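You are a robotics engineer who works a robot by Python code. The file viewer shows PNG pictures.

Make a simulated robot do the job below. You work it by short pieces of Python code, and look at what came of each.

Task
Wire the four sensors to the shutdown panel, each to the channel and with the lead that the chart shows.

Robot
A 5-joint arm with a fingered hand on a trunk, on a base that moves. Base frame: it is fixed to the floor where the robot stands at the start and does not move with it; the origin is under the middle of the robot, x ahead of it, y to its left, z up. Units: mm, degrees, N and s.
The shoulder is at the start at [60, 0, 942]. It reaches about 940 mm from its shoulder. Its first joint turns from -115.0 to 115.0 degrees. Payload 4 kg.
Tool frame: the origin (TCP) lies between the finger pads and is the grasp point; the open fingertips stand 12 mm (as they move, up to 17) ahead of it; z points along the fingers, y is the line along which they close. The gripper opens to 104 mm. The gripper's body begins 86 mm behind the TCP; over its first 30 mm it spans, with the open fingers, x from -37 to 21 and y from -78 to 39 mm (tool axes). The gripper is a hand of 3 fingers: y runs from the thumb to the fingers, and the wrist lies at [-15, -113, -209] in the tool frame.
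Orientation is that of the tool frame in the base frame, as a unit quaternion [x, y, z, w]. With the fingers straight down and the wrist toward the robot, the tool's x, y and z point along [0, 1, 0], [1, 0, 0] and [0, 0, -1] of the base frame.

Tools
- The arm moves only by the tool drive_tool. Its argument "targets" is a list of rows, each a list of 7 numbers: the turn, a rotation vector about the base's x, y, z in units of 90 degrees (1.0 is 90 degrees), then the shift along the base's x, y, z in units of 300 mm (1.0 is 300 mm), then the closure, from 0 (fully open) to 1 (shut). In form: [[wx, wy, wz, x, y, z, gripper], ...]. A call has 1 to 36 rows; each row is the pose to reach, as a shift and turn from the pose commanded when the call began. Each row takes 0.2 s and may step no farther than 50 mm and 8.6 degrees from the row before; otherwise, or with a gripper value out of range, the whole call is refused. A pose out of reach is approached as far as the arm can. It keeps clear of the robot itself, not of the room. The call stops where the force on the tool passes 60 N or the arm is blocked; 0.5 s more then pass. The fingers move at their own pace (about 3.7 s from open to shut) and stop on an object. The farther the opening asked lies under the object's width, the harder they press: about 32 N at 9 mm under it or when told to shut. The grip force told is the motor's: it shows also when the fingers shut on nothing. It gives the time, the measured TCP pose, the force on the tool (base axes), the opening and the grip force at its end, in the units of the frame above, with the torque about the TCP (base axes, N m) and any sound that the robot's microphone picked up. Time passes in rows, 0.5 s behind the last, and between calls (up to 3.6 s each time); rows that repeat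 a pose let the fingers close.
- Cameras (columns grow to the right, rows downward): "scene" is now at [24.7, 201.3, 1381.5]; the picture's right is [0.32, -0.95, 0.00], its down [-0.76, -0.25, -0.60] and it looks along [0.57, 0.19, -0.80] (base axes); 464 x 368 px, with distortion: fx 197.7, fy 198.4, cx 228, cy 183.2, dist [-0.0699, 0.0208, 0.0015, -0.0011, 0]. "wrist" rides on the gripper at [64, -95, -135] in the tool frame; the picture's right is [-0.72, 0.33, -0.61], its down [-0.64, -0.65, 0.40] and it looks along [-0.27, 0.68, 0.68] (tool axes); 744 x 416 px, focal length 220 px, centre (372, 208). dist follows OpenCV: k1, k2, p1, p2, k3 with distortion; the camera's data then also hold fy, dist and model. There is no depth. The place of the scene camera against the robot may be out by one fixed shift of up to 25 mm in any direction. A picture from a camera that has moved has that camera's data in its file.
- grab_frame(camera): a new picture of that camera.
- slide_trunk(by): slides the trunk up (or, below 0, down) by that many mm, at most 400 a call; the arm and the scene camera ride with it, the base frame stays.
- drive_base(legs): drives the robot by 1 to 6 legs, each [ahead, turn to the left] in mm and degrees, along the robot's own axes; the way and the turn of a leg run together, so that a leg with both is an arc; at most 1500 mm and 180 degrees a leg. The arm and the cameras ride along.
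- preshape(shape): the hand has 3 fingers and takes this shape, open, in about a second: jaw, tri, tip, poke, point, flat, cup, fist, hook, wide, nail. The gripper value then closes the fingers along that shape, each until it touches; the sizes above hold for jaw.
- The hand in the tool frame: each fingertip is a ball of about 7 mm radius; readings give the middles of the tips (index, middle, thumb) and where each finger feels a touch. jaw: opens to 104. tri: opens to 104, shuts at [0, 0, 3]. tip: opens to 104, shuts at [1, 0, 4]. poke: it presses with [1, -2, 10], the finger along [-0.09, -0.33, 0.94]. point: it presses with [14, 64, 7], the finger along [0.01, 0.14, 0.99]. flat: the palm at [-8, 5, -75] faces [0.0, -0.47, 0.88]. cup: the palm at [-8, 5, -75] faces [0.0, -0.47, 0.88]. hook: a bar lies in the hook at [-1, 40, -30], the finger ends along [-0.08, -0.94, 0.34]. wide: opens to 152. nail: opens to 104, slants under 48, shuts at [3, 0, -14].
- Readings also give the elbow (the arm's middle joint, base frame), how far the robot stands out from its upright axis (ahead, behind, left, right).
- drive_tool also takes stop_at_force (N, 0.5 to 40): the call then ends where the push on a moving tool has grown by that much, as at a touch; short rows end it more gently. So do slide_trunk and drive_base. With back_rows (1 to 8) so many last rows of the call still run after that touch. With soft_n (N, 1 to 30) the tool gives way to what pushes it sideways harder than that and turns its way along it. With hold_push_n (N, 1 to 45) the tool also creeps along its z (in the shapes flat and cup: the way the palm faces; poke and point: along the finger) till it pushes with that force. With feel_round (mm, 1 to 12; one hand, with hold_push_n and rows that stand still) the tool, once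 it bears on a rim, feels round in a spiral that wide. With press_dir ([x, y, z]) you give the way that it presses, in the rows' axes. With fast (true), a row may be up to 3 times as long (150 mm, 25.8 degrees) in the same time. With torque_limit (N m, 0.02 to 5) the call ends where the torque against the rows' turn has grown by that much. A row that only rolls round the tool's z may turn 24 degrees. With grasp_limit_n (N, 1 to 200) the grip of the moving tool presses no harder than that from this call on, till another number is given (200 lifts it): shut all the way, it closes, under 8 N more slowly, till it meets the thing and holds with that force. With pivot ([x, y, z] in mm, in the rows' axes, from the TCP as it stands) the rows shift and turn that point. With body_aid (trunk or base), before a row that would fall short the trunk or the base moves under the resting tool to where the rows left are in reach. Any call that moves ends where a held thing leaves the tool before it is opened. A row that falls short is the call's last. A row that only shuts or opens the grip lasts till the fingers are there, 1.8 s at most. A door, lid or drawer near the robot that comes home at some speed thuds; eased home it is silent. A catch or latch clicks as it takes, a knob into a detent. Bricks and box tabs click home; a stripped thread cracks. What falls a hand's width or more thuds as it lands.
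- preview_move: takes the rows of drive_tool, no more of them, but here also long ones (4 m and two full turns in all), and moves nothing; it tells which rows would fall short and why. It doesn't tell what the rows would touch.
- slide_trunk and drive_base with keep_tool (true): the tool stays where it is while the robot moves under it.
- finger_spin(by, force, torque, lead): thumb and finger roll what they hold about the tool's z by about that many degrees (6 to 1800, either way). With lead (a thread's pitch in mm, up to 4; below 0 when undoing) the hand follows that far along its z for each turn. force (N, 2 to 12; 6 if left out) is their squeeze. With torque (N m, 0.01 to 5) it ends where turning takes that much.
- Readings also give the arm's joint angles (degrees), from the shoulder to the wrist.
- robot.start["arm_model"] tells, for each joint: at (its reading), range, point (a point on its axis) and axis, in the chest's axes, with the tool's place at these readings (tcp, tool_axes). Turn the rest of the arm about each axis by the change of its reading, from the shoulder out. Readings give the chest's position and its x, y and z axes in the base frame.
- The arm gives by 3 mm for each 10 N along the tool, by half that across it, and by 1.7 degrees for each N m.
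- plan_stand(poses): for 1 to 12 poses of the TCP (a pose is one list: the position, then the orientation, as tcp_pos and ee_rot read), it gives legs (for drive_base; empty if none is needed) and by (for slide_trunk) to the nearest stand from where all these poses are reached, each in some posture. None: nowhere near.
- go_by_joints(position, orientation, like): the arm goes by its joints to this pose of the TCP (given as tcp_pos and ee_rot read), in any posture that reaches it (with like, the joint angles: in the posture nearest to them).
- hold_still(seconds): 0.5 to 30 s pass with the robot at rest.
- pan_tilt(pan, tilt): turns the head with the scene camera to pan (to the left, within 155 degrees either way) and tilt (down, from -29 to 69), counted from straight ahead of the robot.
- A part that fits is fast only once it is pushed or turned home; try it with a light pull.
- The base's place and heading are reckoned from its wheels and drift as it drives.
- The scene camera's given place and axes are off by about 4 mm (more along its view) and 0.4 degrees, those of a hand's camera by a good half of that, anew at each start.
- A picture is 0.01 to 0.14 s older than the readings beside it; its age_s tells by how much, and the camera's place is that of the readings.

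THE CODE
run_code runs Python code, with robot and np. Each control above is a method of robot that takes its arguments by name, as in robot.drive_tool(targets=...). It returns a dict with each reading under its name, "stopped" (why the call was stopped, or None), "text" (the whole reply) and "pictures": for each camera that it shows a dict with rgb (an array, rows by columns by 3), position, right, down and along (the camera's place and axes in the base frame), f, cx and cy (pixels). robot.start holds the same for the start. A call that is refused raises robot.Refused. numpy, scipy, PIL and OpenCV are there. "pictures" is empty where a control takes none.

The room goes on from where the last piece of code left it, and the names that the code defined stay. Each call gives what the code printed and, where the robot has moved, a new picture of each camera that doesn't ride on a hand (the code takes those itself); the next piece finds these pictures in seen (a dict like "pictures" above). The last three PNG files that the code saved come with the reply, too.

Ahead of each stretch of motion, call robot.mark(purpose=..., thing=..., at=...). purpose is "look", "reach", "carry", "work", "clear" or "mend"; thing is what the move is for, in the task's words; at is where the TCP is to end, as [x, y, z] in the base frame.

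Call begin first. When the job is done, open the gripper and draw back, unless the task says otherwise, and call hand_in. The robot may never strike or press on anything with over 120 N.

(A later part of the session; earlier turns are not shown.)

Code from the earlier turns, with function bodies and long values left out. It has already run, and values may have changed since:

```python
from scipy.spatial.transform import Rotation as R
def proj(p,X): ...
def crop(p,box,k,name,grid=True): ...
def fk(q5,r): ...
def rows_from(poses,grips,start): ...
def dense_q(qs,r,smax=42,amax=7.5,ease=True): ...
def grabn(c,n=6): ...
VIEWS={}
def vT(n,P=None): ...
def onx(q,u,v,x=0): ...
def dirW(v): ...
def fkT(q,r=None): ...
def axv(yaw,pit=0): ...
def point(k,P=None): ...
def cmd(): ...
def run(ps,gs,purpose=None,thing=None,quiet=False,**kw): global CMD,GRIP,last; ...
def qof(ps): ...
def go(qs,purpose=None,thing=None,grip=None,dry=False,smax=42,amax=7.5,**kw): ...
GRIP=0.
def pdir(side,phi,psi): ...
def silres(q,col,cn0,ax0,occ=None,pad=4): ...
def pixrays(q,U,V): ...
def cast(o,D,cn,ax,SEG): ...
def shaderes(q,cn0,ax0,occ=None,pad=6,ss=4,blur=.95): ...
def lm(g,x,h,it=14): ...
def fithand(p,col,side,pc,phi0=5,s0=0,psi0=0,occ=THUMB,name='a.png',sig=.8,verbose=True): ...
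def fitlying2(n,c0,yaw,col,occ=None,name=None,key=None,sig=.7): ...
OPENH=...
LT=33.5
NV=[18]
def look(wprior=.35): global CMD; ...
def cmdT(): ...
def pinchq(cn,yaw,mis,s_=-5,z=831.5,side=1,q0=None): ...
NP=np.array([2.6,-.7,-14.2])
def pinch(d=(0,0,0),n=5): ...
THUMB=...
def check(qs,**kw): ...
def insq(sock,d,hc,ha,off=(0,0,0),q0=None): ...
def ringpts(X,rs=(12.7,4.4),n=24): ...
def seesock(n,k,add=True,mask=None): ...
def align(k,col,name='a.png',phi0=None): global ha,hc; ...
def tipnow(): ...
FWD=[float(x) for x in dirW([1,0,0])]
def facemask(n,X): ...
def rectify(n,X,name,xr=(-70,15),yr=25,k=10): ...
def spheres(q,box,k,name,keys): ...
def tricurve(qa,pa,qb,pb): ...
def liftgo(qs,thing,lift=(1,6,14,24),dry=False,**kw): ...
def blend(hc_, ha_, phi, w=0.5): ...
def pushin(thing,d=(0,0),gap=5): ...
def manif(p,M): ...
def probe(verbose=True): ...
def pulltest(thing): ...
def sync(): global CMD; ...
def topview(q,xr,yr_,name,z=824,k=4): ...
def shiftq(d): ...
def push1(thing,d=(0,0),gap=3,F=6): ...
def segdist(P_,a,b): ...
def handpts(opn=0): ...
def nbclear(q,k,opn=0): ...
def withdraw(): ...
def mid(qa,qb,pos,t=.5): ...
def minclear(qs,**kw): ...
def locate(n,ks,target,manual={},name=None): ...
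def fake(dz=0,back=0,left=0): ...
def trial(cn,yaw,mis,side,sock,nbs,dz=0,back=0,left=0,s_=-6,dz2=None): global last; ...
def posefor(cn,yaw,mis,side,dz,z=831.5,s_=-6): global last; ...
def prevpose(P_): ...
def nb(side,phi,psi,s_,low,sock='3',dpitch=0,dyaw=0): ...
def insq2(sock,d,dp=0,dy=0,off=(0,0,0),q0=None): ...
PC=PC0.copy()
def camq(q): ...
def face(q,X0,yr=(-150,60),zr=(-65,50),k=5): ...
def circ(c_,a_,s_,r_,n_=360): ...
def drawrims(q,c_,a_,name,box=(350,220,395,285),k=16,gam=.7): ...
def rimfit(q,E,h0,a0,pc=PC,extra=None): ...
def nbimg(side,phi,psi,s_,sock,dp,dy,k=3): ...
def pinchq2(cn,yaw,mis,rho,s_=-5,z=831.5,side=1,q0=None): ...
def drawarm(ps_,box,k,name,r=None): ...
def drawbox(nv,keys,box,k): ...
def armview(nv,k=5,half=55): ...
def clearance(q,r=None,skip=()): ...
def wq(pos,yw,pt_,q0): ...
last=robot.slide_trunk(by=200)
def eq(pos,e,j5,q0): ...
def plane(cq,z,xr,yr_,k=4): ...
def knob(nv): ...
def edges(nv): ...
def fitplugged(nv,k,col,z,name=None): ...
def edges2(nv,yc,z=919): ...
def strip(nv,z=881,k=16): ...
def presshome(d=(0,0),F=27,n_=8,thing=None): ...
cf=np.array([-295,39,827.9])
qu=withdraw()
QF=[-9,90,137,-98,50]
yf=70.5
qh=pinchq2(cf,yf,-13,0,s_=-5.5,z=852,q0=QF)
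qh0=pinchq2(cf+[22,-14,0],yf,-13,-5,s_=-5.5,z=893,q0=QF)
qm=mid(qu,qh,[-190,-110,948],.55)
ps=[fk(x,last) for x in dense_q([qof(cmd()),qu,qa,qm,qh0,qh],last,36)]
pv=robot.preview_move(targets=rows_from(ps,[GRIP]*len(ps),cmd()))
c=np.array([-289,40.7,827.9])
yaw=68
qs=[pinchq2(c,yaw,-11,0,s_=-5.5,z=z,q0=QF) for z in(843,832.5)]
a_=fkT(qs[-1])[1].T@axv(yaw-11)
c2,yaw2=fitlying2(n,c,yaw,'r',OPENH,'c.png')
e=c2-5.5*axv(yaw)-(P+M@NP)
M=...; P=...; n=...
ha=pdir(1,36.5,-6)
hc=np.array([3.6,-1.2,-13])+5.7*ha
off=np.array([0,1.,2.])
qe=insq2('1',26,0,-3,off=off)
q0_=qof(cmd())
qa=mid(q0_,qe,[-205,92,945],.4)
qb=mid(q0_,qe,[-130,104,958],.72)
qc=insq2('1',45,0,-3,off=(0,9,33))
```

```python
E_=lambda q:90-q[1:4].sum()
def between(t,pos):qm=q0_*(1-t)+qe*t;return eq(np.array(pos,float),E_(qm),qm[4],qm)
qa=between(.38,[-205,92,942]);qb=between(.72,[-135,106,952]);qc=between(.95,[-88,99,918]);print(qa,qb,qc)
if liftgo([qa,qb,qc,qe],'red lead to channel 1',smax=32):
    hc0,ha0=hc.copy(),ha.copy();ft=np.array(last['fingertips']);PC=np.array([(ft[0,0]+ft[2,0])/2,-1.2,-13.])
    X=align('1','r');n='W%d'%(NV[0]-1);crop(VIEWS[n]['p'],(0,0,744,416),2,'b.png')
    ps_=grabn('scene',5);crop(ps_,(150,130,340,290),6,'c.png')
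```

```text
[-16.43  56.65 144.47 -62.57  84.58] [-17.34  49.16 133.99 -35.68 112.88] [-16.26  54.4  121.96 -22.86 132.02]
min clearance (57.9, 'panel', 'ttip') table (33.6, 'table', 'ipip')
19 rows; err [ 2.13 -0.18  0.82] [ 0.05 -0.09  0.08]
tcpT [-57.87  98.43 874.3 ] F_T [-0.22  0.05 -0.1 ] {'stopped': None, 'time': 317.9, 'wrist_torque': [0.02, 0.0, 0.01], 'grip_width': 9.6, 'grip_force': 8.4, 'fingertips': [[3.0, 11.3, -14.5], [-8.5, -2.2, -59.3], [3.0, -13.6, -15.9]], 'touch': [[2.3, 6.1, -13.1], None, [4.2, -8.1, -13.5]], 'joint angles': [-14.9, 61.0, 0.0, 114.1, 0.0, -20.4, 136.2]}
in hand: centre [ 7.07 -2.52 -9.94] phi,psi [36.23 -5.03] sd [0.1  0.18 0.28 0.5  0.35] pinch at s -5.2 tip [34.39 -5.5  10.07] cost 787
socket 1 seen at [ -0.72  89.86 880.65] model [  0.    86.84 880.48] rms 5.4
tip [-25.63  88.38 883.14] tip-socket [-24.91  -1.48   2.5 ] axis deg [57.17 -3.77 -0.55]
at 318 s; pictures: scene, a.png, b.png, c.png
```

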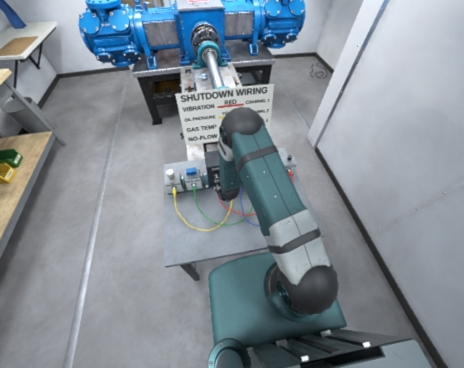

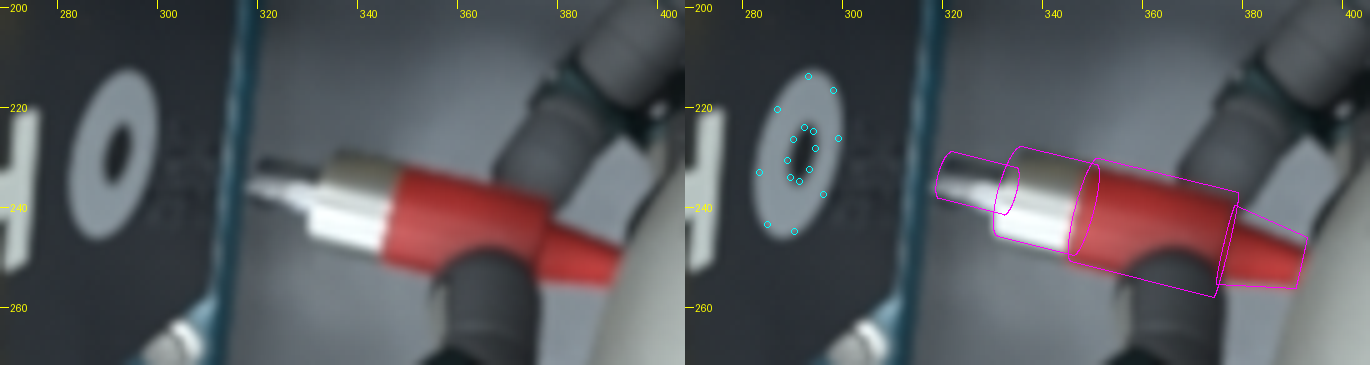

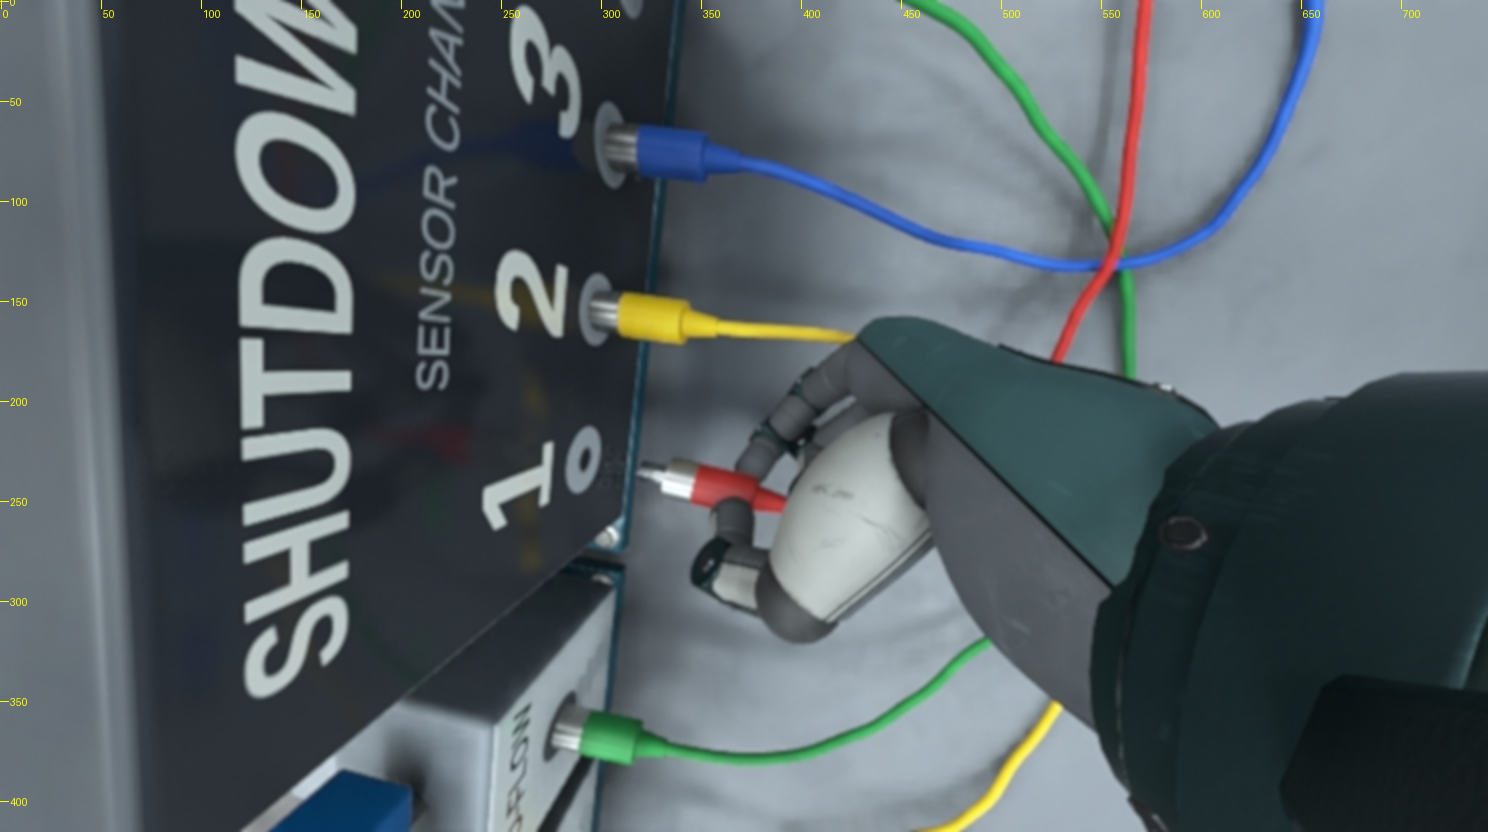

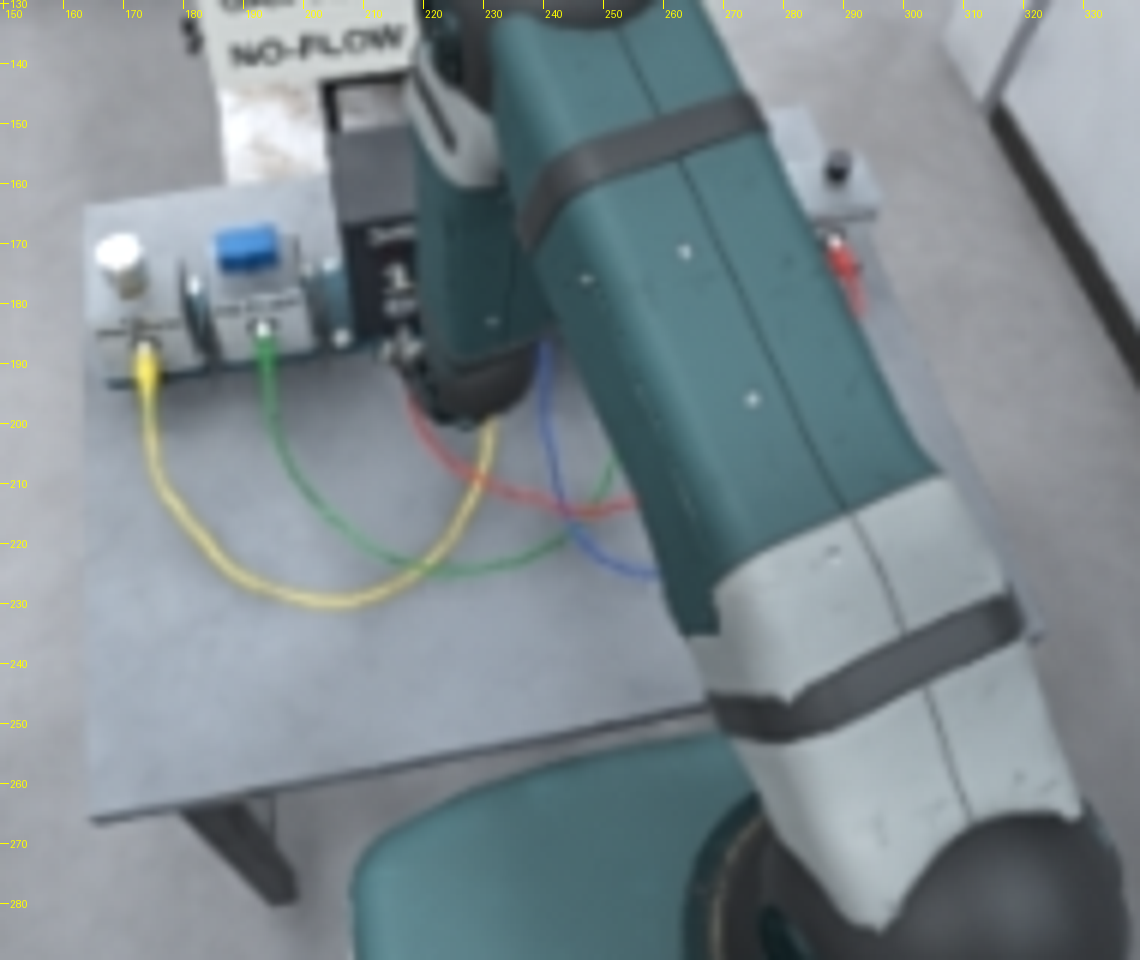

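```python
Xl=locate(n,['1','2','3','NF'],'1');print(Xl,X);Xm=.5*(Xl+X)
P,M=cmdT();e=P+M@(hc+LT*ha)-Xm
sync();P,M=cmdT();Xc=P+M@(hc+LT*ha)-e;print(Xc);off=Xc-point('1')
go([insq2('1',12,0,-2.5,off,q0=qe),insq2('1',4.5,0,-2.5,off,q0=qe)],'carry','red lead to channel 1',smax=10,amax=3,grasp_limit_n=200)
hc0,ha0=hc.copy(),ha.copy()
X=align('1','r');n='W%d'%(NV[0]-1);crop(VIEWS[n]['p'],(260,120,500,340),5,'b.png')
Xl=locate(n,['1','2','3','NF'],'1');P,M=cmdT();print(Xl,'with old fit',P+M@(hc0+LT*ha0)-X,P+M@(hc0+LT*ha0)-Xl)
```

```text
socket 1 seen at [ -0.72  89.86 880.65] model [  0.    86.84 880.48] rms 5.4
plugged 2 [298.26 154.59] 5.4
plugged 3 [305.58  72.9 ] 5.0
plugged NF [280.26 361.72] 9.9
offset [-1.24  2.41  1.31 -0.12 -0.    0.08] sd [0.3  0.23 0.44] res [-0.07 -0.84  0.19  0.36  0.    0.42 -0.19  0.07]
[ -1.24  89.25 881.78] [ -0.72  89.86 880.65]
edges [-2.84375, 2.90625] centre 0.03125 cmd-measured (T) [array([-1.69,  0.56, -0.4 ]), array([-1.58,  0.  , -0.46]), array([-1.46,  0.9 , -0.59])]
[ -1.78  89.75 881.02]
4 rows; err [ 0.73 -1.28  0.4 ] [ 0.22  0.07 -0.34]
tcpT [-38.72  97.96 871.9 ] F_T [-1.04 -0.85 -0.5 ] {'stopped': None, 'time': 319.0, 'wrist_torque': [-0.04, 0.0, -0.03], 'grip_width': 7.8, 'grip_force': 14.7, 'fingertips': [[3.3, 11.7, -13.5], [-8.3, -2.5, -58.2], [3.0, -13.6, -15.9]], 'touch': [[3.0, 5.9, -11.9], None, [3.6, -8.4, -11.9]], 'joint angles': [-14.3, 62.0, 0.0, 110.4, 0.0, -18.0, 134.5]}
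in hand: centre [  7.32  -3.18 -10.41] phi,psi [36.7  -7.01] sd [0.1  0.17 0.26 0.49 0.32] pinch at s -5.2 tip [34.37 -7.32  9.75] cost 924
socket 1 seen at [ -1.14  89.48 880.58] model [  0.    86.84 880.48] rms 6.8
tip [ -6.02  89.37 882.97] tip-socket [-4.87 -0.11  2.38] axis deg [57.27 -1.2   1.22]
socket 1 seen at [ -1.26  89.43 880.56] model [  0.    86.84 880.48] rms 15.0
plugged 2 [324.3  157.43] 5.7
plugged 3 [334.78  74.4 ] 5.4
plugged NF [298.5  368.56] 9.9
offset [-1.53  2.05  0.95 -0.22 -0.    0.11] sd [0.26 0.22 0.43] res [-0.08 -0.92  0.31  0.1  -0.02  0.61 -0.34  0.33]
[ -1.53  88.89 881.42] with old fit [-4.88 -1.03  0.8 ] [-4.49 -0.44 -0.04]
at 319 s; pictures: scene, a.png, b.png
```

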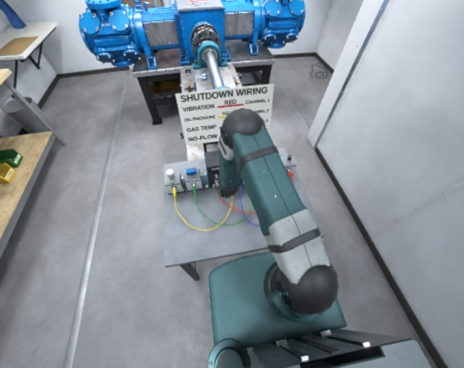

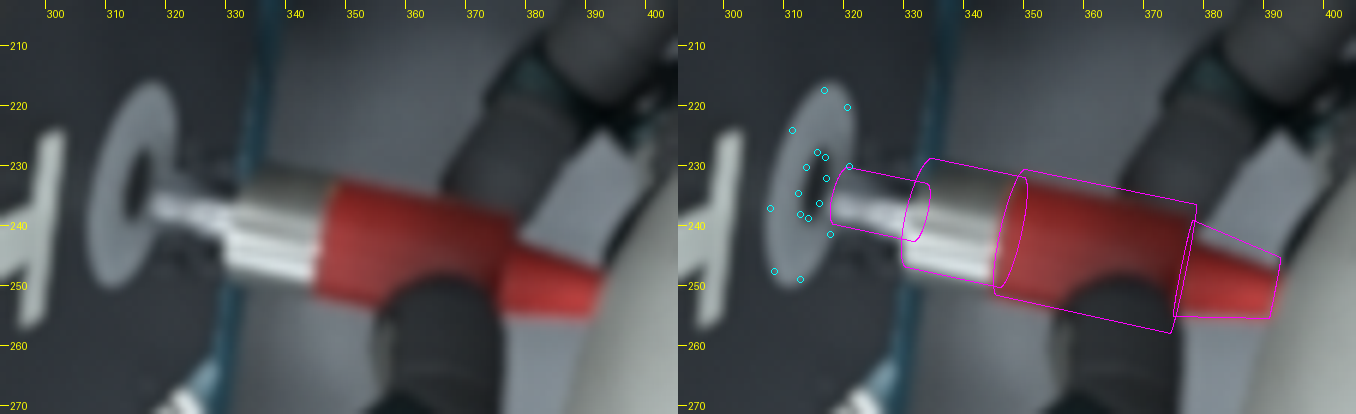

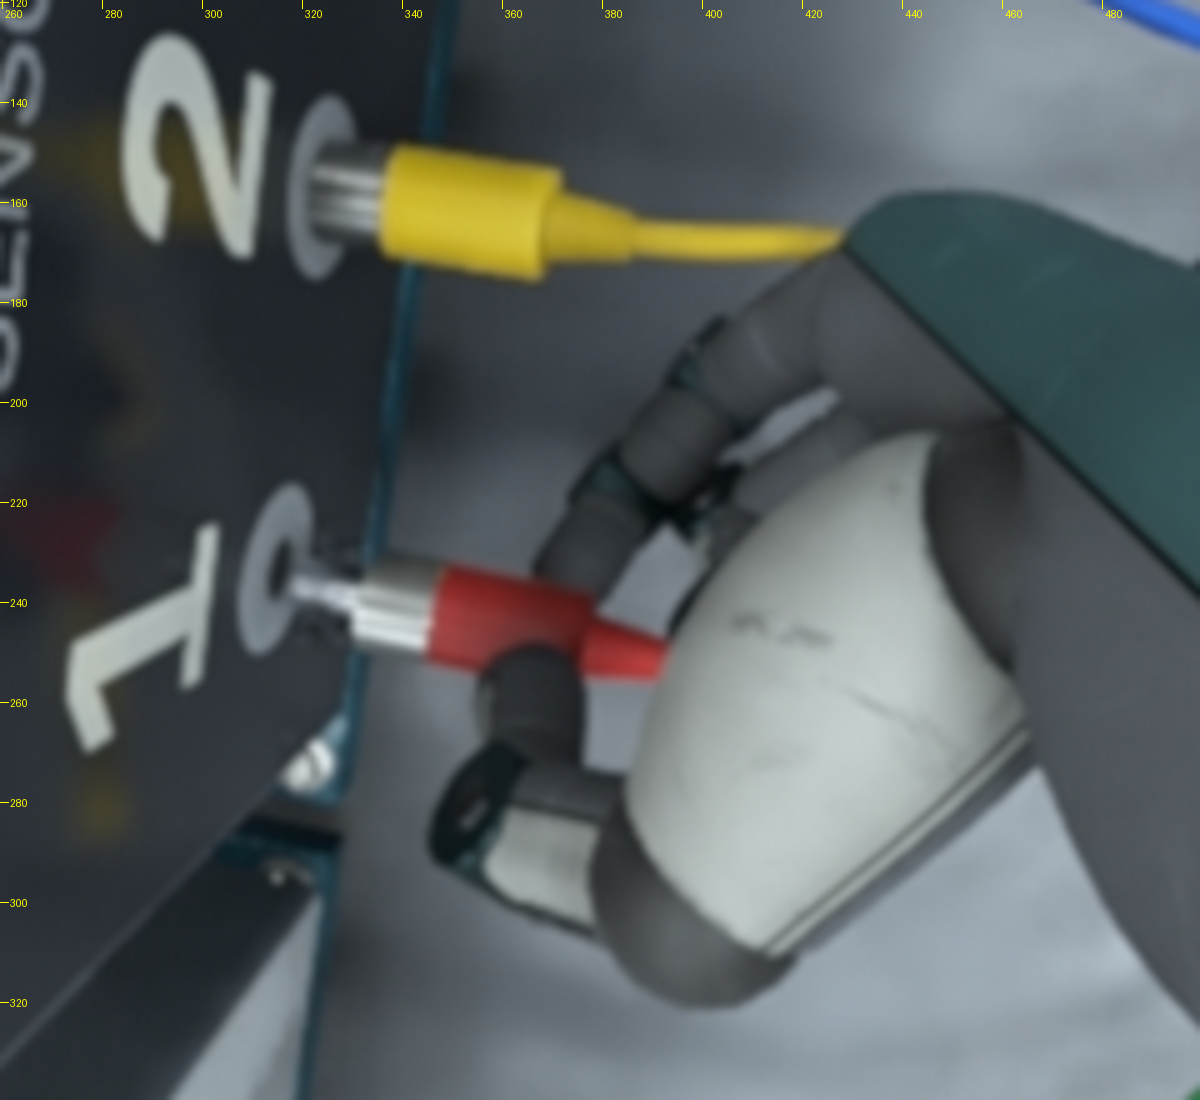

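```python
hc=.5*(hc+hc0);ha=ha+ha0;ha/=np.linalg.norm(ha);X=np.array([-1.3,89.4,881.2])
t,F=push1('red lead into channel 1',(-.1,-.4),4.5)
n,p=look();crop(p,(260,120,500,340),5,'b.png');strip(n).save('a.png')
```

```text
7 rows; err [-7.55 -1.08 -0.07] [-0.03  0.09  0.08]
tcpT [-34.69  96.9  871.4 ] F_T [-1.89  0.2   0.9 ] {'stopped': "stopped in row 7: the force on the tool changed by as much as was asked; the commanded pose now lies on the row's line, as far along as the tool got", 'time': 320.9, 'wrist_torque': [-0.02, 0.02, -0.02], 'grip_width': 7.4, 'grip_force': 32.1, 'fingertips': [[2.9, 10.6, -13.3], [-8.3, -2.5, -58.2], [2.4, -13.5, -15.3]], 'touch': [[3.2, 5.9, -8.7], None, [3.4, -7.3, -10.3]], 'joint angles': [-14.0, 62.3, 0.0, 109.6, 0.0, -17.3, 133.9], 'stopped in row 7': "the force on the tool changed by as much as was asked; the commanded pose now lies on the row's line, as far along as the tool got"}
tip [-0.23 -1.62  0.46]
W103 cam-pinch [-17.67 -47.16 159.91] front rim [np.float64(16.44), np.float64(16.81), np.float64(17.19), np.float64(17.38), np.float64(17.5), np.float64(17.56), np.float64(17.62), np.float64(17.56), np.float64(17.69)]
at 321 s; pictures: scene, b.png, a.png
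```

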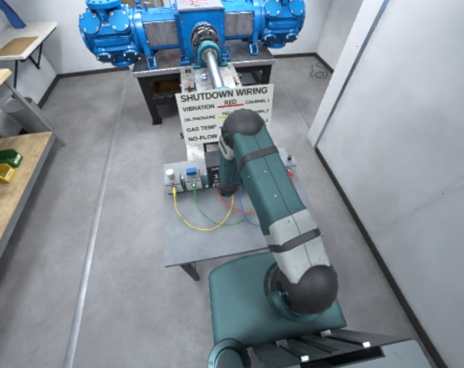

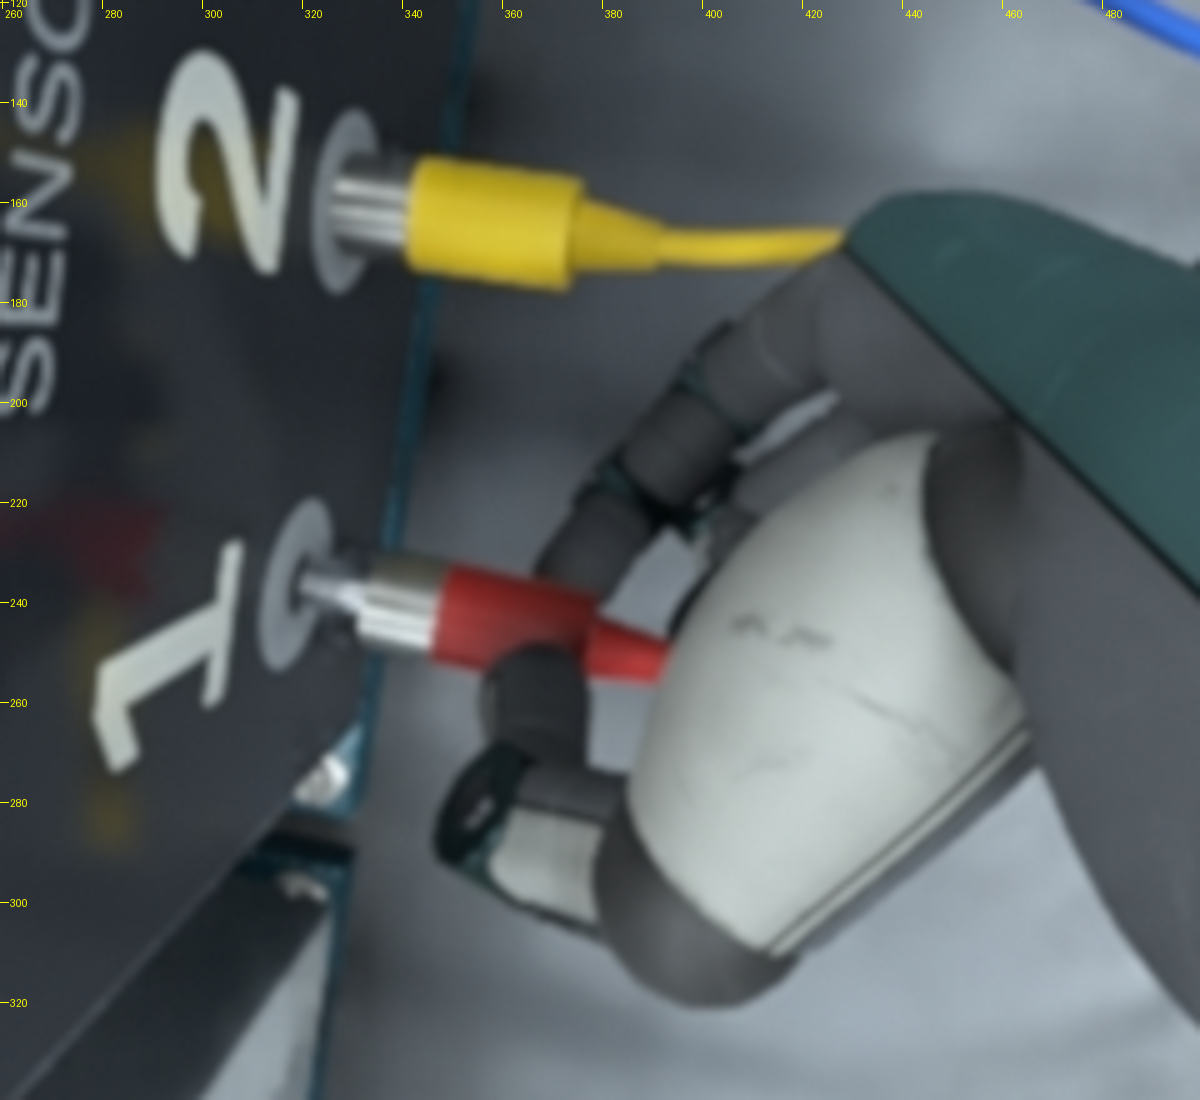

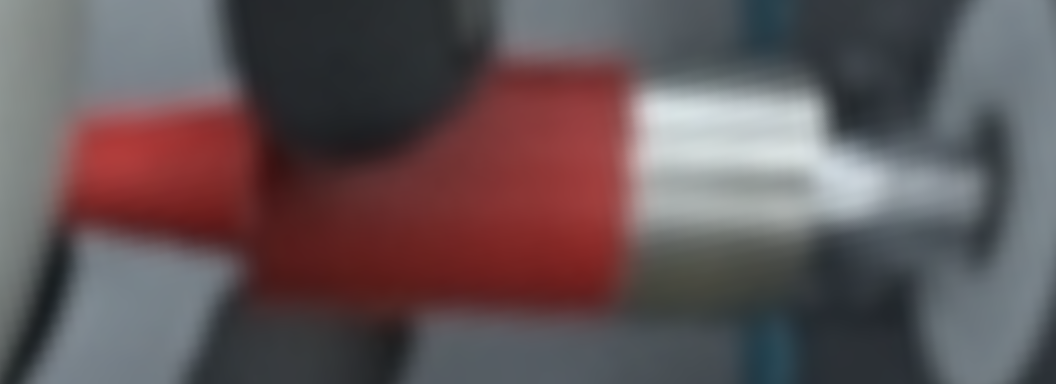

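```python
hc0,ha0=hc.copy(),ha.copy()
X=align('1','r');n='W%d'%(NV[0]-1);Xl=locate(n,['2','3','NF'],'1');P,M=cmdT();tip=P+M@(hc+LT*ha)
for X_ in(X,Xl):
    uv=proj(vT(n),tip)[0];print(X_,'tip on face',onx(vT(n),*uv,X_[0])-X_)
pn=grabn('wrist',24);VIEWS[n]['p']['rgb']=pn['rgb'];cq=vT(n);cq['rgb']=(255*np.clip(cq['rgb']/170.,0,1)**.7).astype(np.uint8)
im=face(cq,X,(-20,20),(-30,20),k=16);im.save('b.png')
```

```text
in hand: centre [  6.13  -2.52 -10.16] phi,psi [41.22 -3.69] sd [0.11 0.2  0.3  0.52 0.38] pinch at s -4.3 tip [31.65 -4.71 12.2 ] cost 1066
socket 1 seen at [ -0.79  90.07 880.69] model [  0.    86.84 880.48] rms 5.9
tip [ -3.   89.5 878.5] tip-socket [-2.21 -0.57 -2.2 ] axis deg [57.14  0.37 -4.26]
plugged 2 [328.87 160.18] 6.1
plugged 3 [339.95  76.9 ] 6.8
plugged NF [301.33 372.3 ] 11.3
offset [-1.17  2.04  1.02 -0.05 -0.    0.06] sd [0.32 0.31 0.47] res [ 0.26 -0.7  -0.15  0.57 -0.21 -0.2 ]
[ -0.79  90.07 880.69] tip on face [ 0.    1.35 -8.66]
[ -1.17  88.89 881.5 ] tip on face [-0.    2.21 -8.36]
at 321 s; pictures: a.png, b.png
```

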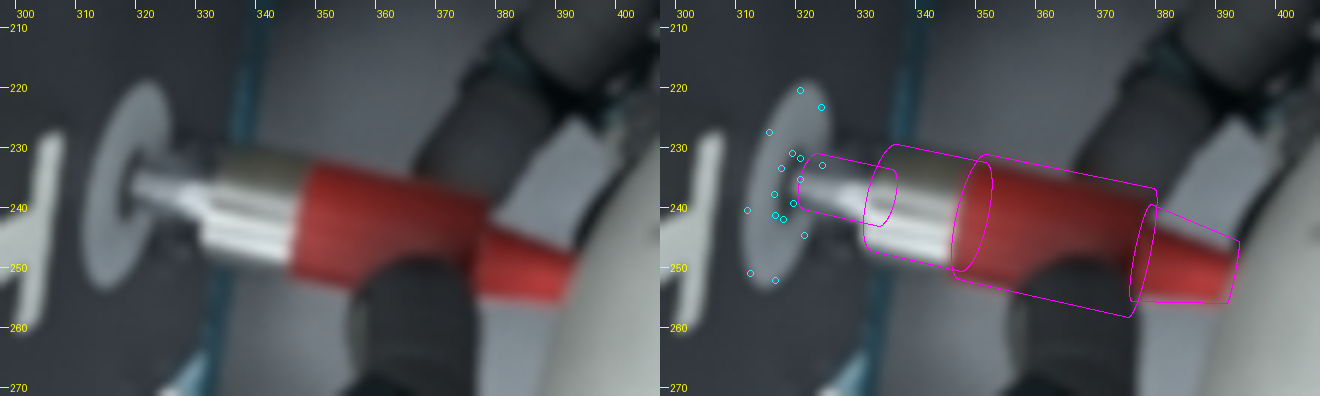

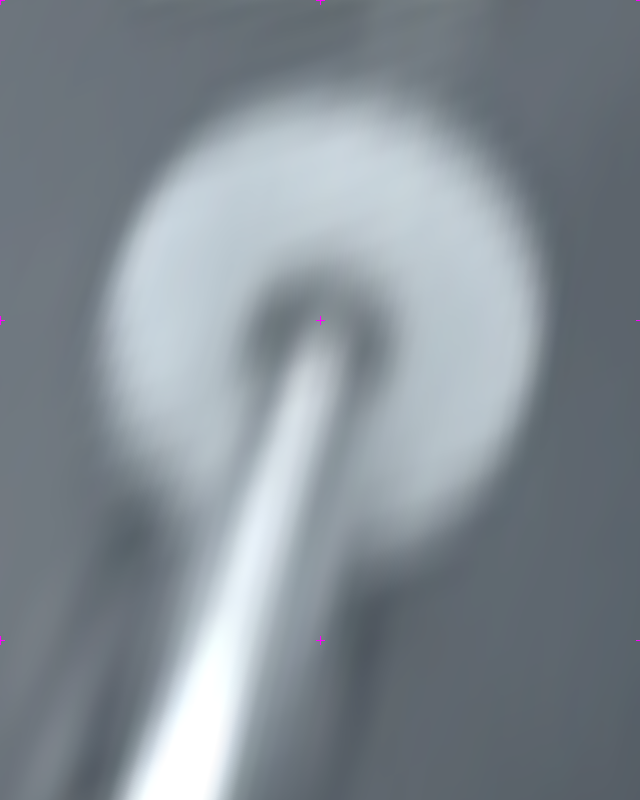

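```python
sync()
ps=[fk(shiftq(d_),last) for d_ in [[-2,0,.3],[-2,-.2,3.2],[-1,-.2,3.2]]+[[x,-.2,3.2] for x in(.5,2,3.5,5,6.5,8,9.5)]]
run(ps,1.0,'work','red lead into channel 1',stop_at_force=6,grasp_limit_n=200)
print(tipnow()-X)
n,p=look();crop(p,(260,120,500,340),5,'b.png');strip(n).save('a.png');P,M=cmdT();print('pinch',P+M@PC)
```

```text
edges [-2.78125, 2.96875] centre 0.09375 cmd-measured (T) [array([ 0.85,  1.61, -0.6 ]), array([ 0.88,  1.38, -0.46]), array([ 0.35,  1.71, -0.86])]
10 rows; err [-11.16  -1.17  -0.76] [0.05 0.01 0.01]
tcpT [-35.66  97.1  873.2 ] F_T [-0.2  -0.04 -0.8 ] {'stopped': "stopped in row 7: the force on the tool changed by as much as was asked; the commanded pose now lies on the row's line, as far along as the tool got", 'time': 322.7, 'wrist_torque': [-0.02, -0.01, -0.03], 'grip_width': 7.5, 'grip_force': 28.9, 'fingertips': [[4.2, 11.0, -13.3], [-8.5, -1.9, -59.1], [1.7, -13.4, -15.6]], 'touch': [[3.1, 5.9, -9.5], None, [4.2, -8.8, -9.6]], 'joint angles': [-14.2, 61.8, 0.0, 109.9, 0.0, -17.1, 134.1], 'stopped in row 7': "the force on the tool changed by as much as was asked; the commanded pose now lies on the row's line, as far along as the tool got"}
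[-2.63 -0.36 -0.61]
W105 cam-pinch [-17.63 -47.28 159.88] front rim [np.float64(16.38), np.float64(16.75), np.float64(17.19), np.float64(17.31), np.float64(17.5), np.float64(17.5), np.float64(17.62), np.float64(17.44), np.float64(17.62)]
pinch [-40.98  89.09 882.51]
at 323 s; pictures: scene, b.png, a.png
```

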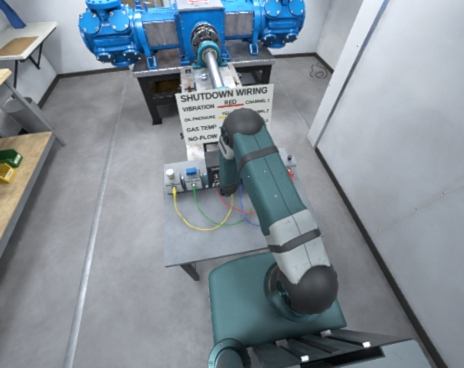

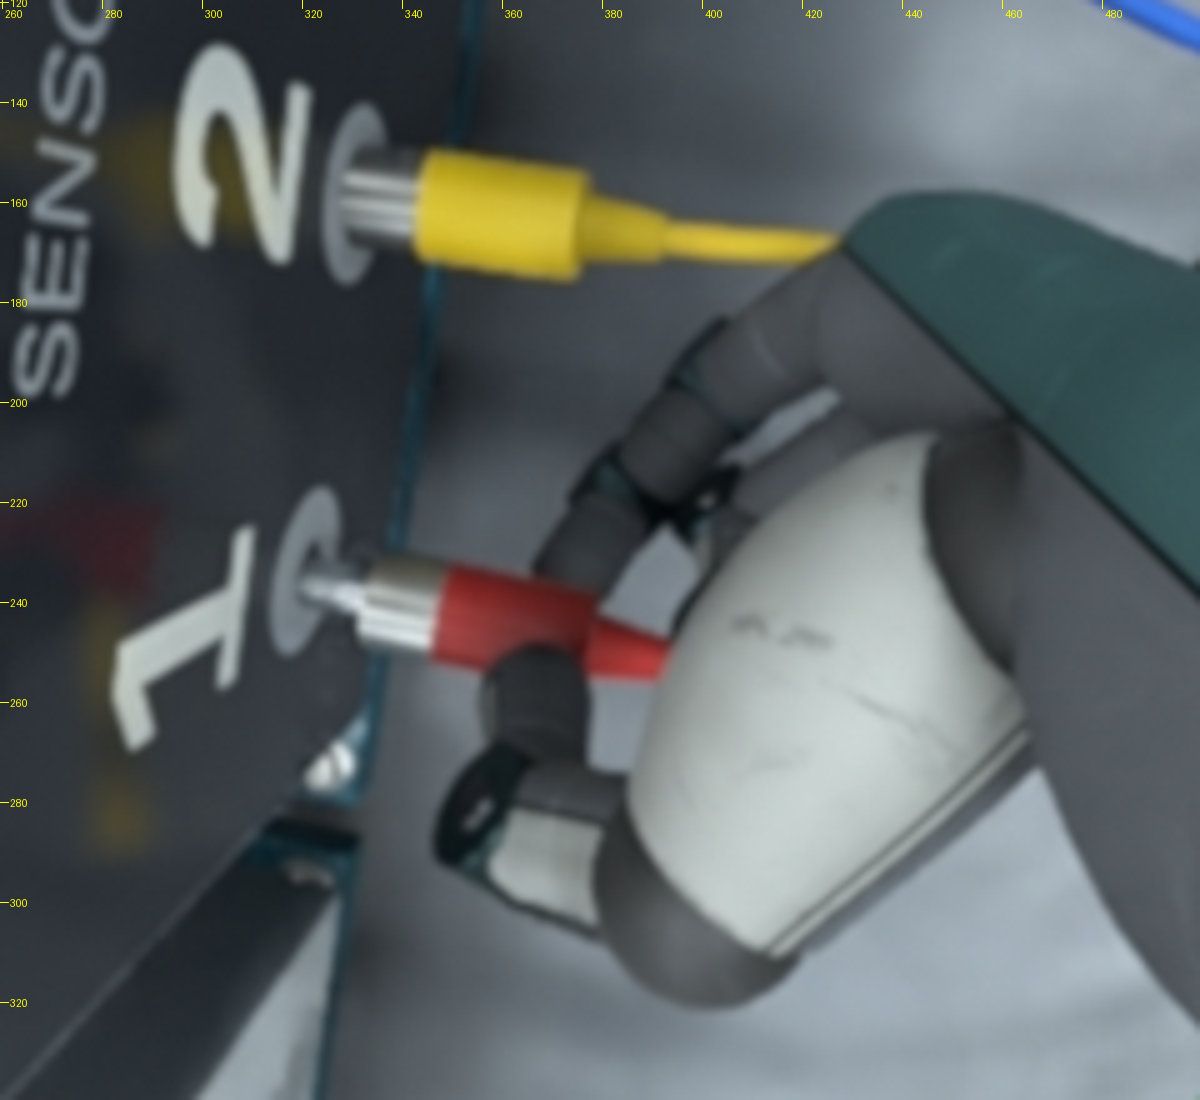

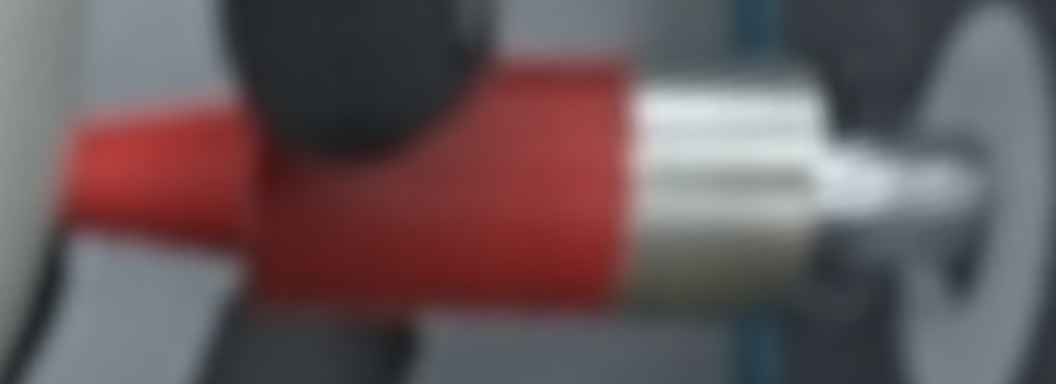

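```python
sync();th,_,b=probe(False);p_,M_=cmd();M2=R.from_rotvec(b*np.radians(th)).as_matrix()@M_
run([(p_+dirW([0,dy,0])+(M_-M2)@PC,M2) for dy in(-1.2,-2,-2,-2,-2,-2)],1.0,'work','red lead into channel 1',hold_push_n=3,press_dir=FWD)
print(tipnow()-X)
n,p=look();crop(p,(260,120,500,340),5,'b.png');strip(n).save('a.png');P,M=cmdT();print('pinch',P+M@PC)
```

```text
edges [-2.78125, 2.96875] centre 0.09375 cmd-measured (T) [array([0.71, 1.83, 1.01]), array([1.21, 1.39, 1.28]), array([1.65, 2.04, 1.47])]
6 rows; err [ 0.78 -0.77 -0.67] [-0.15 -0.08 -0.09]
tcpT [-33.69  96.1  873.8 ] F_T [-2.72  1.65 -0.5 ] {'stopped': None, 'time': 324.4, 'mean force': [0.82, 2.28, -0.53], 'wrist_torque': [-0.01, 0.02, -0.05], 'grip_width': 7.4, 'grip_force': 32.2, 'fingertips': [[3.1, 11.5, -13.5], [-8.7, -2.2, -59.2], [2.1, -12.8, -15.9]], 'touch': [[3.3, 7.5, -8.1], None, [3.5, -7.2, -9.5]], 'joint angles': [-13.9, 61.9, 0.0, 109.5, 0.0, -16.8, 133.9]}
[-0.68 -1.38  0.04]
W106 cam-pinch [-17.82 -46.91 159.97] front rim [np.float64(16.75), np.float64(17.0), np.float64(17.38), np.float64(17.62), np.float64(17.69), np.float64(17.81), np.float64(17.81), np.float64(17.81), np.float64(18.0)]
pinch [-38.71  87.91 883.4 ]
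at 324 s; pictures: scene, b.png, a.png
```

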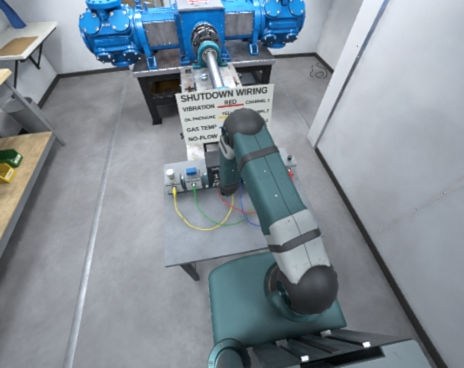

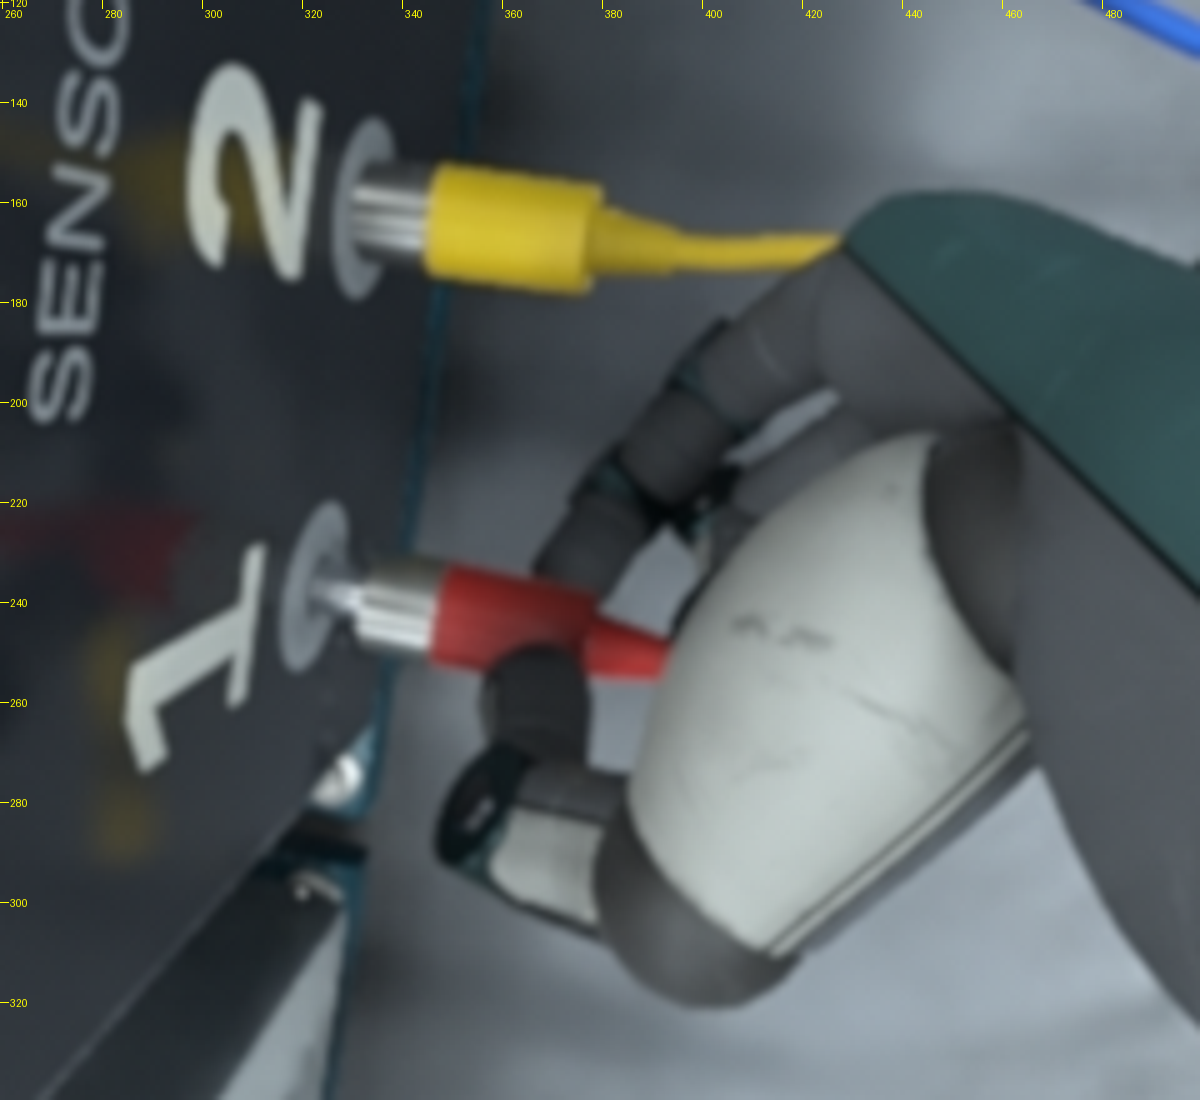

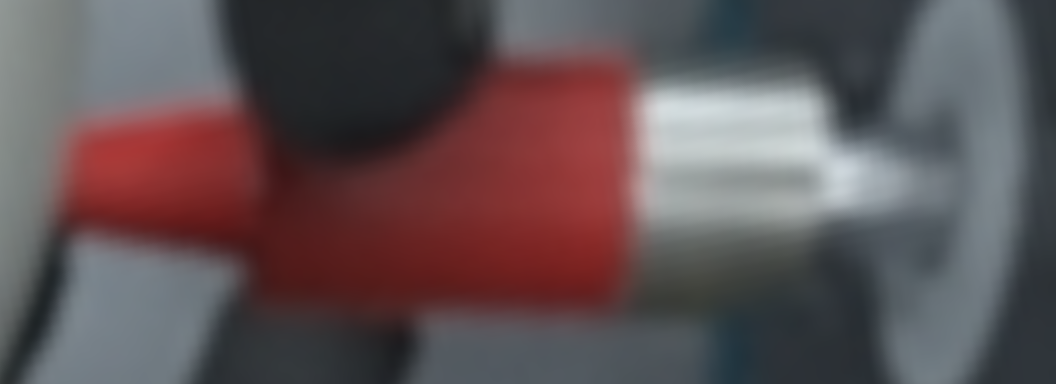

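```python
X=X+[-2.5,0,0]
sync();th,_,b=probe(False);p_,M_=cmd();M2=R.from_rotvec(b*np.radians(th)).as_matrix()@M_
run([(p_+dirW([0,.7,dz])+(M_-M2)@PC,M2) for dz in(0,-.5,-1,-1.2,-1.2,-1.2,-1.2,-1.2,-1.2,-1.2)],1.0,'work','red lead into channel 1',hold_push_n=28,press_dir=FWD)
print('tip',tipnow()-X);ok='snap' in str(last.get('heard'))
n,p=look();crop(p,(260,120,500,340),5,'c.png');strip(n).save('a.png')
if ok: print(pulltest('red lead in channel 1'))
```

```text
edges [-3.03125, 2.78125] centre -0.125 cmd-measured (T) [array([1.65, 1.26, 0.27]), array([ 1.39,  0.44, -0.04]), array([1.83, 0.92, 0.06])]
10 rows; err [12.41 -2.54  1.92] [-0.21  0.27 -0.39]
tcpT [-19.65  95.11 874.6 ] F_T [-26.45   7.05   6.8 ] {'stopped': None, 'time': 326.6, 'mean force': [10.02, 22.09, 5.29], 'wrist_torque': [-0.16, 0.09, -0.43], 'grip_width': 7.7, 'grip_force': 31.8, 'fingertips': [[3.1, 11.5, -13.5], [-8.7, -2.2, -59.2], [-1.9, -13.1, -16.3]], 'touch': [[3.4, 7.2, -9.0], None, [2.6, -7.8, -10.2]], 'joint angles': [-13.3, 62.9, 0.0, 106.1, 0.0, -14.0, 133.7], 'heard': 'snap'}
tip [15.85 -2.55  0.7 ]
W107 cam-pinch [-17.25 -46.45 160.16] front rim [np.float64(12.19), np.float64(12.81), np.float64(13.06), np.float64(13.06), np.float64(13.0), np.float64(13.12), np.float64(13.0), np.float64(13.06), np.float64(13.0)]
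8 rows; err [-2.02  2.75 -1.82] [ 0.07 -0.35  0.43]
tcpT [-22.34  98.   872.7 ] F_T [ 4.75 -0.18  1.8 ] {'stopped': None, 'time': 328.4, 'mean force': [1.57, 0.51, 2.61], 'wrist_torque': [0.05, 0.0, 0.04], 'grip_width': 6.4, 'grip_force': 32.5, 'fingertips': [[3.1, 11.5, -13.5], [-8.7, -2.2, -59.2], [1.9, -13.0, -14.2]], 'touch': [[4.0, 7.0, -10.0], None, [3.0, -8.4, -11.0]], 'joint angles': [-13.8, 62.4, 0.0, 107.5, 0.0, -15.5, 133.7]}
tip [13.18  0.58 -1.04]
True
at 328 s; pictures: scene, c.png, a.png, b.png
```

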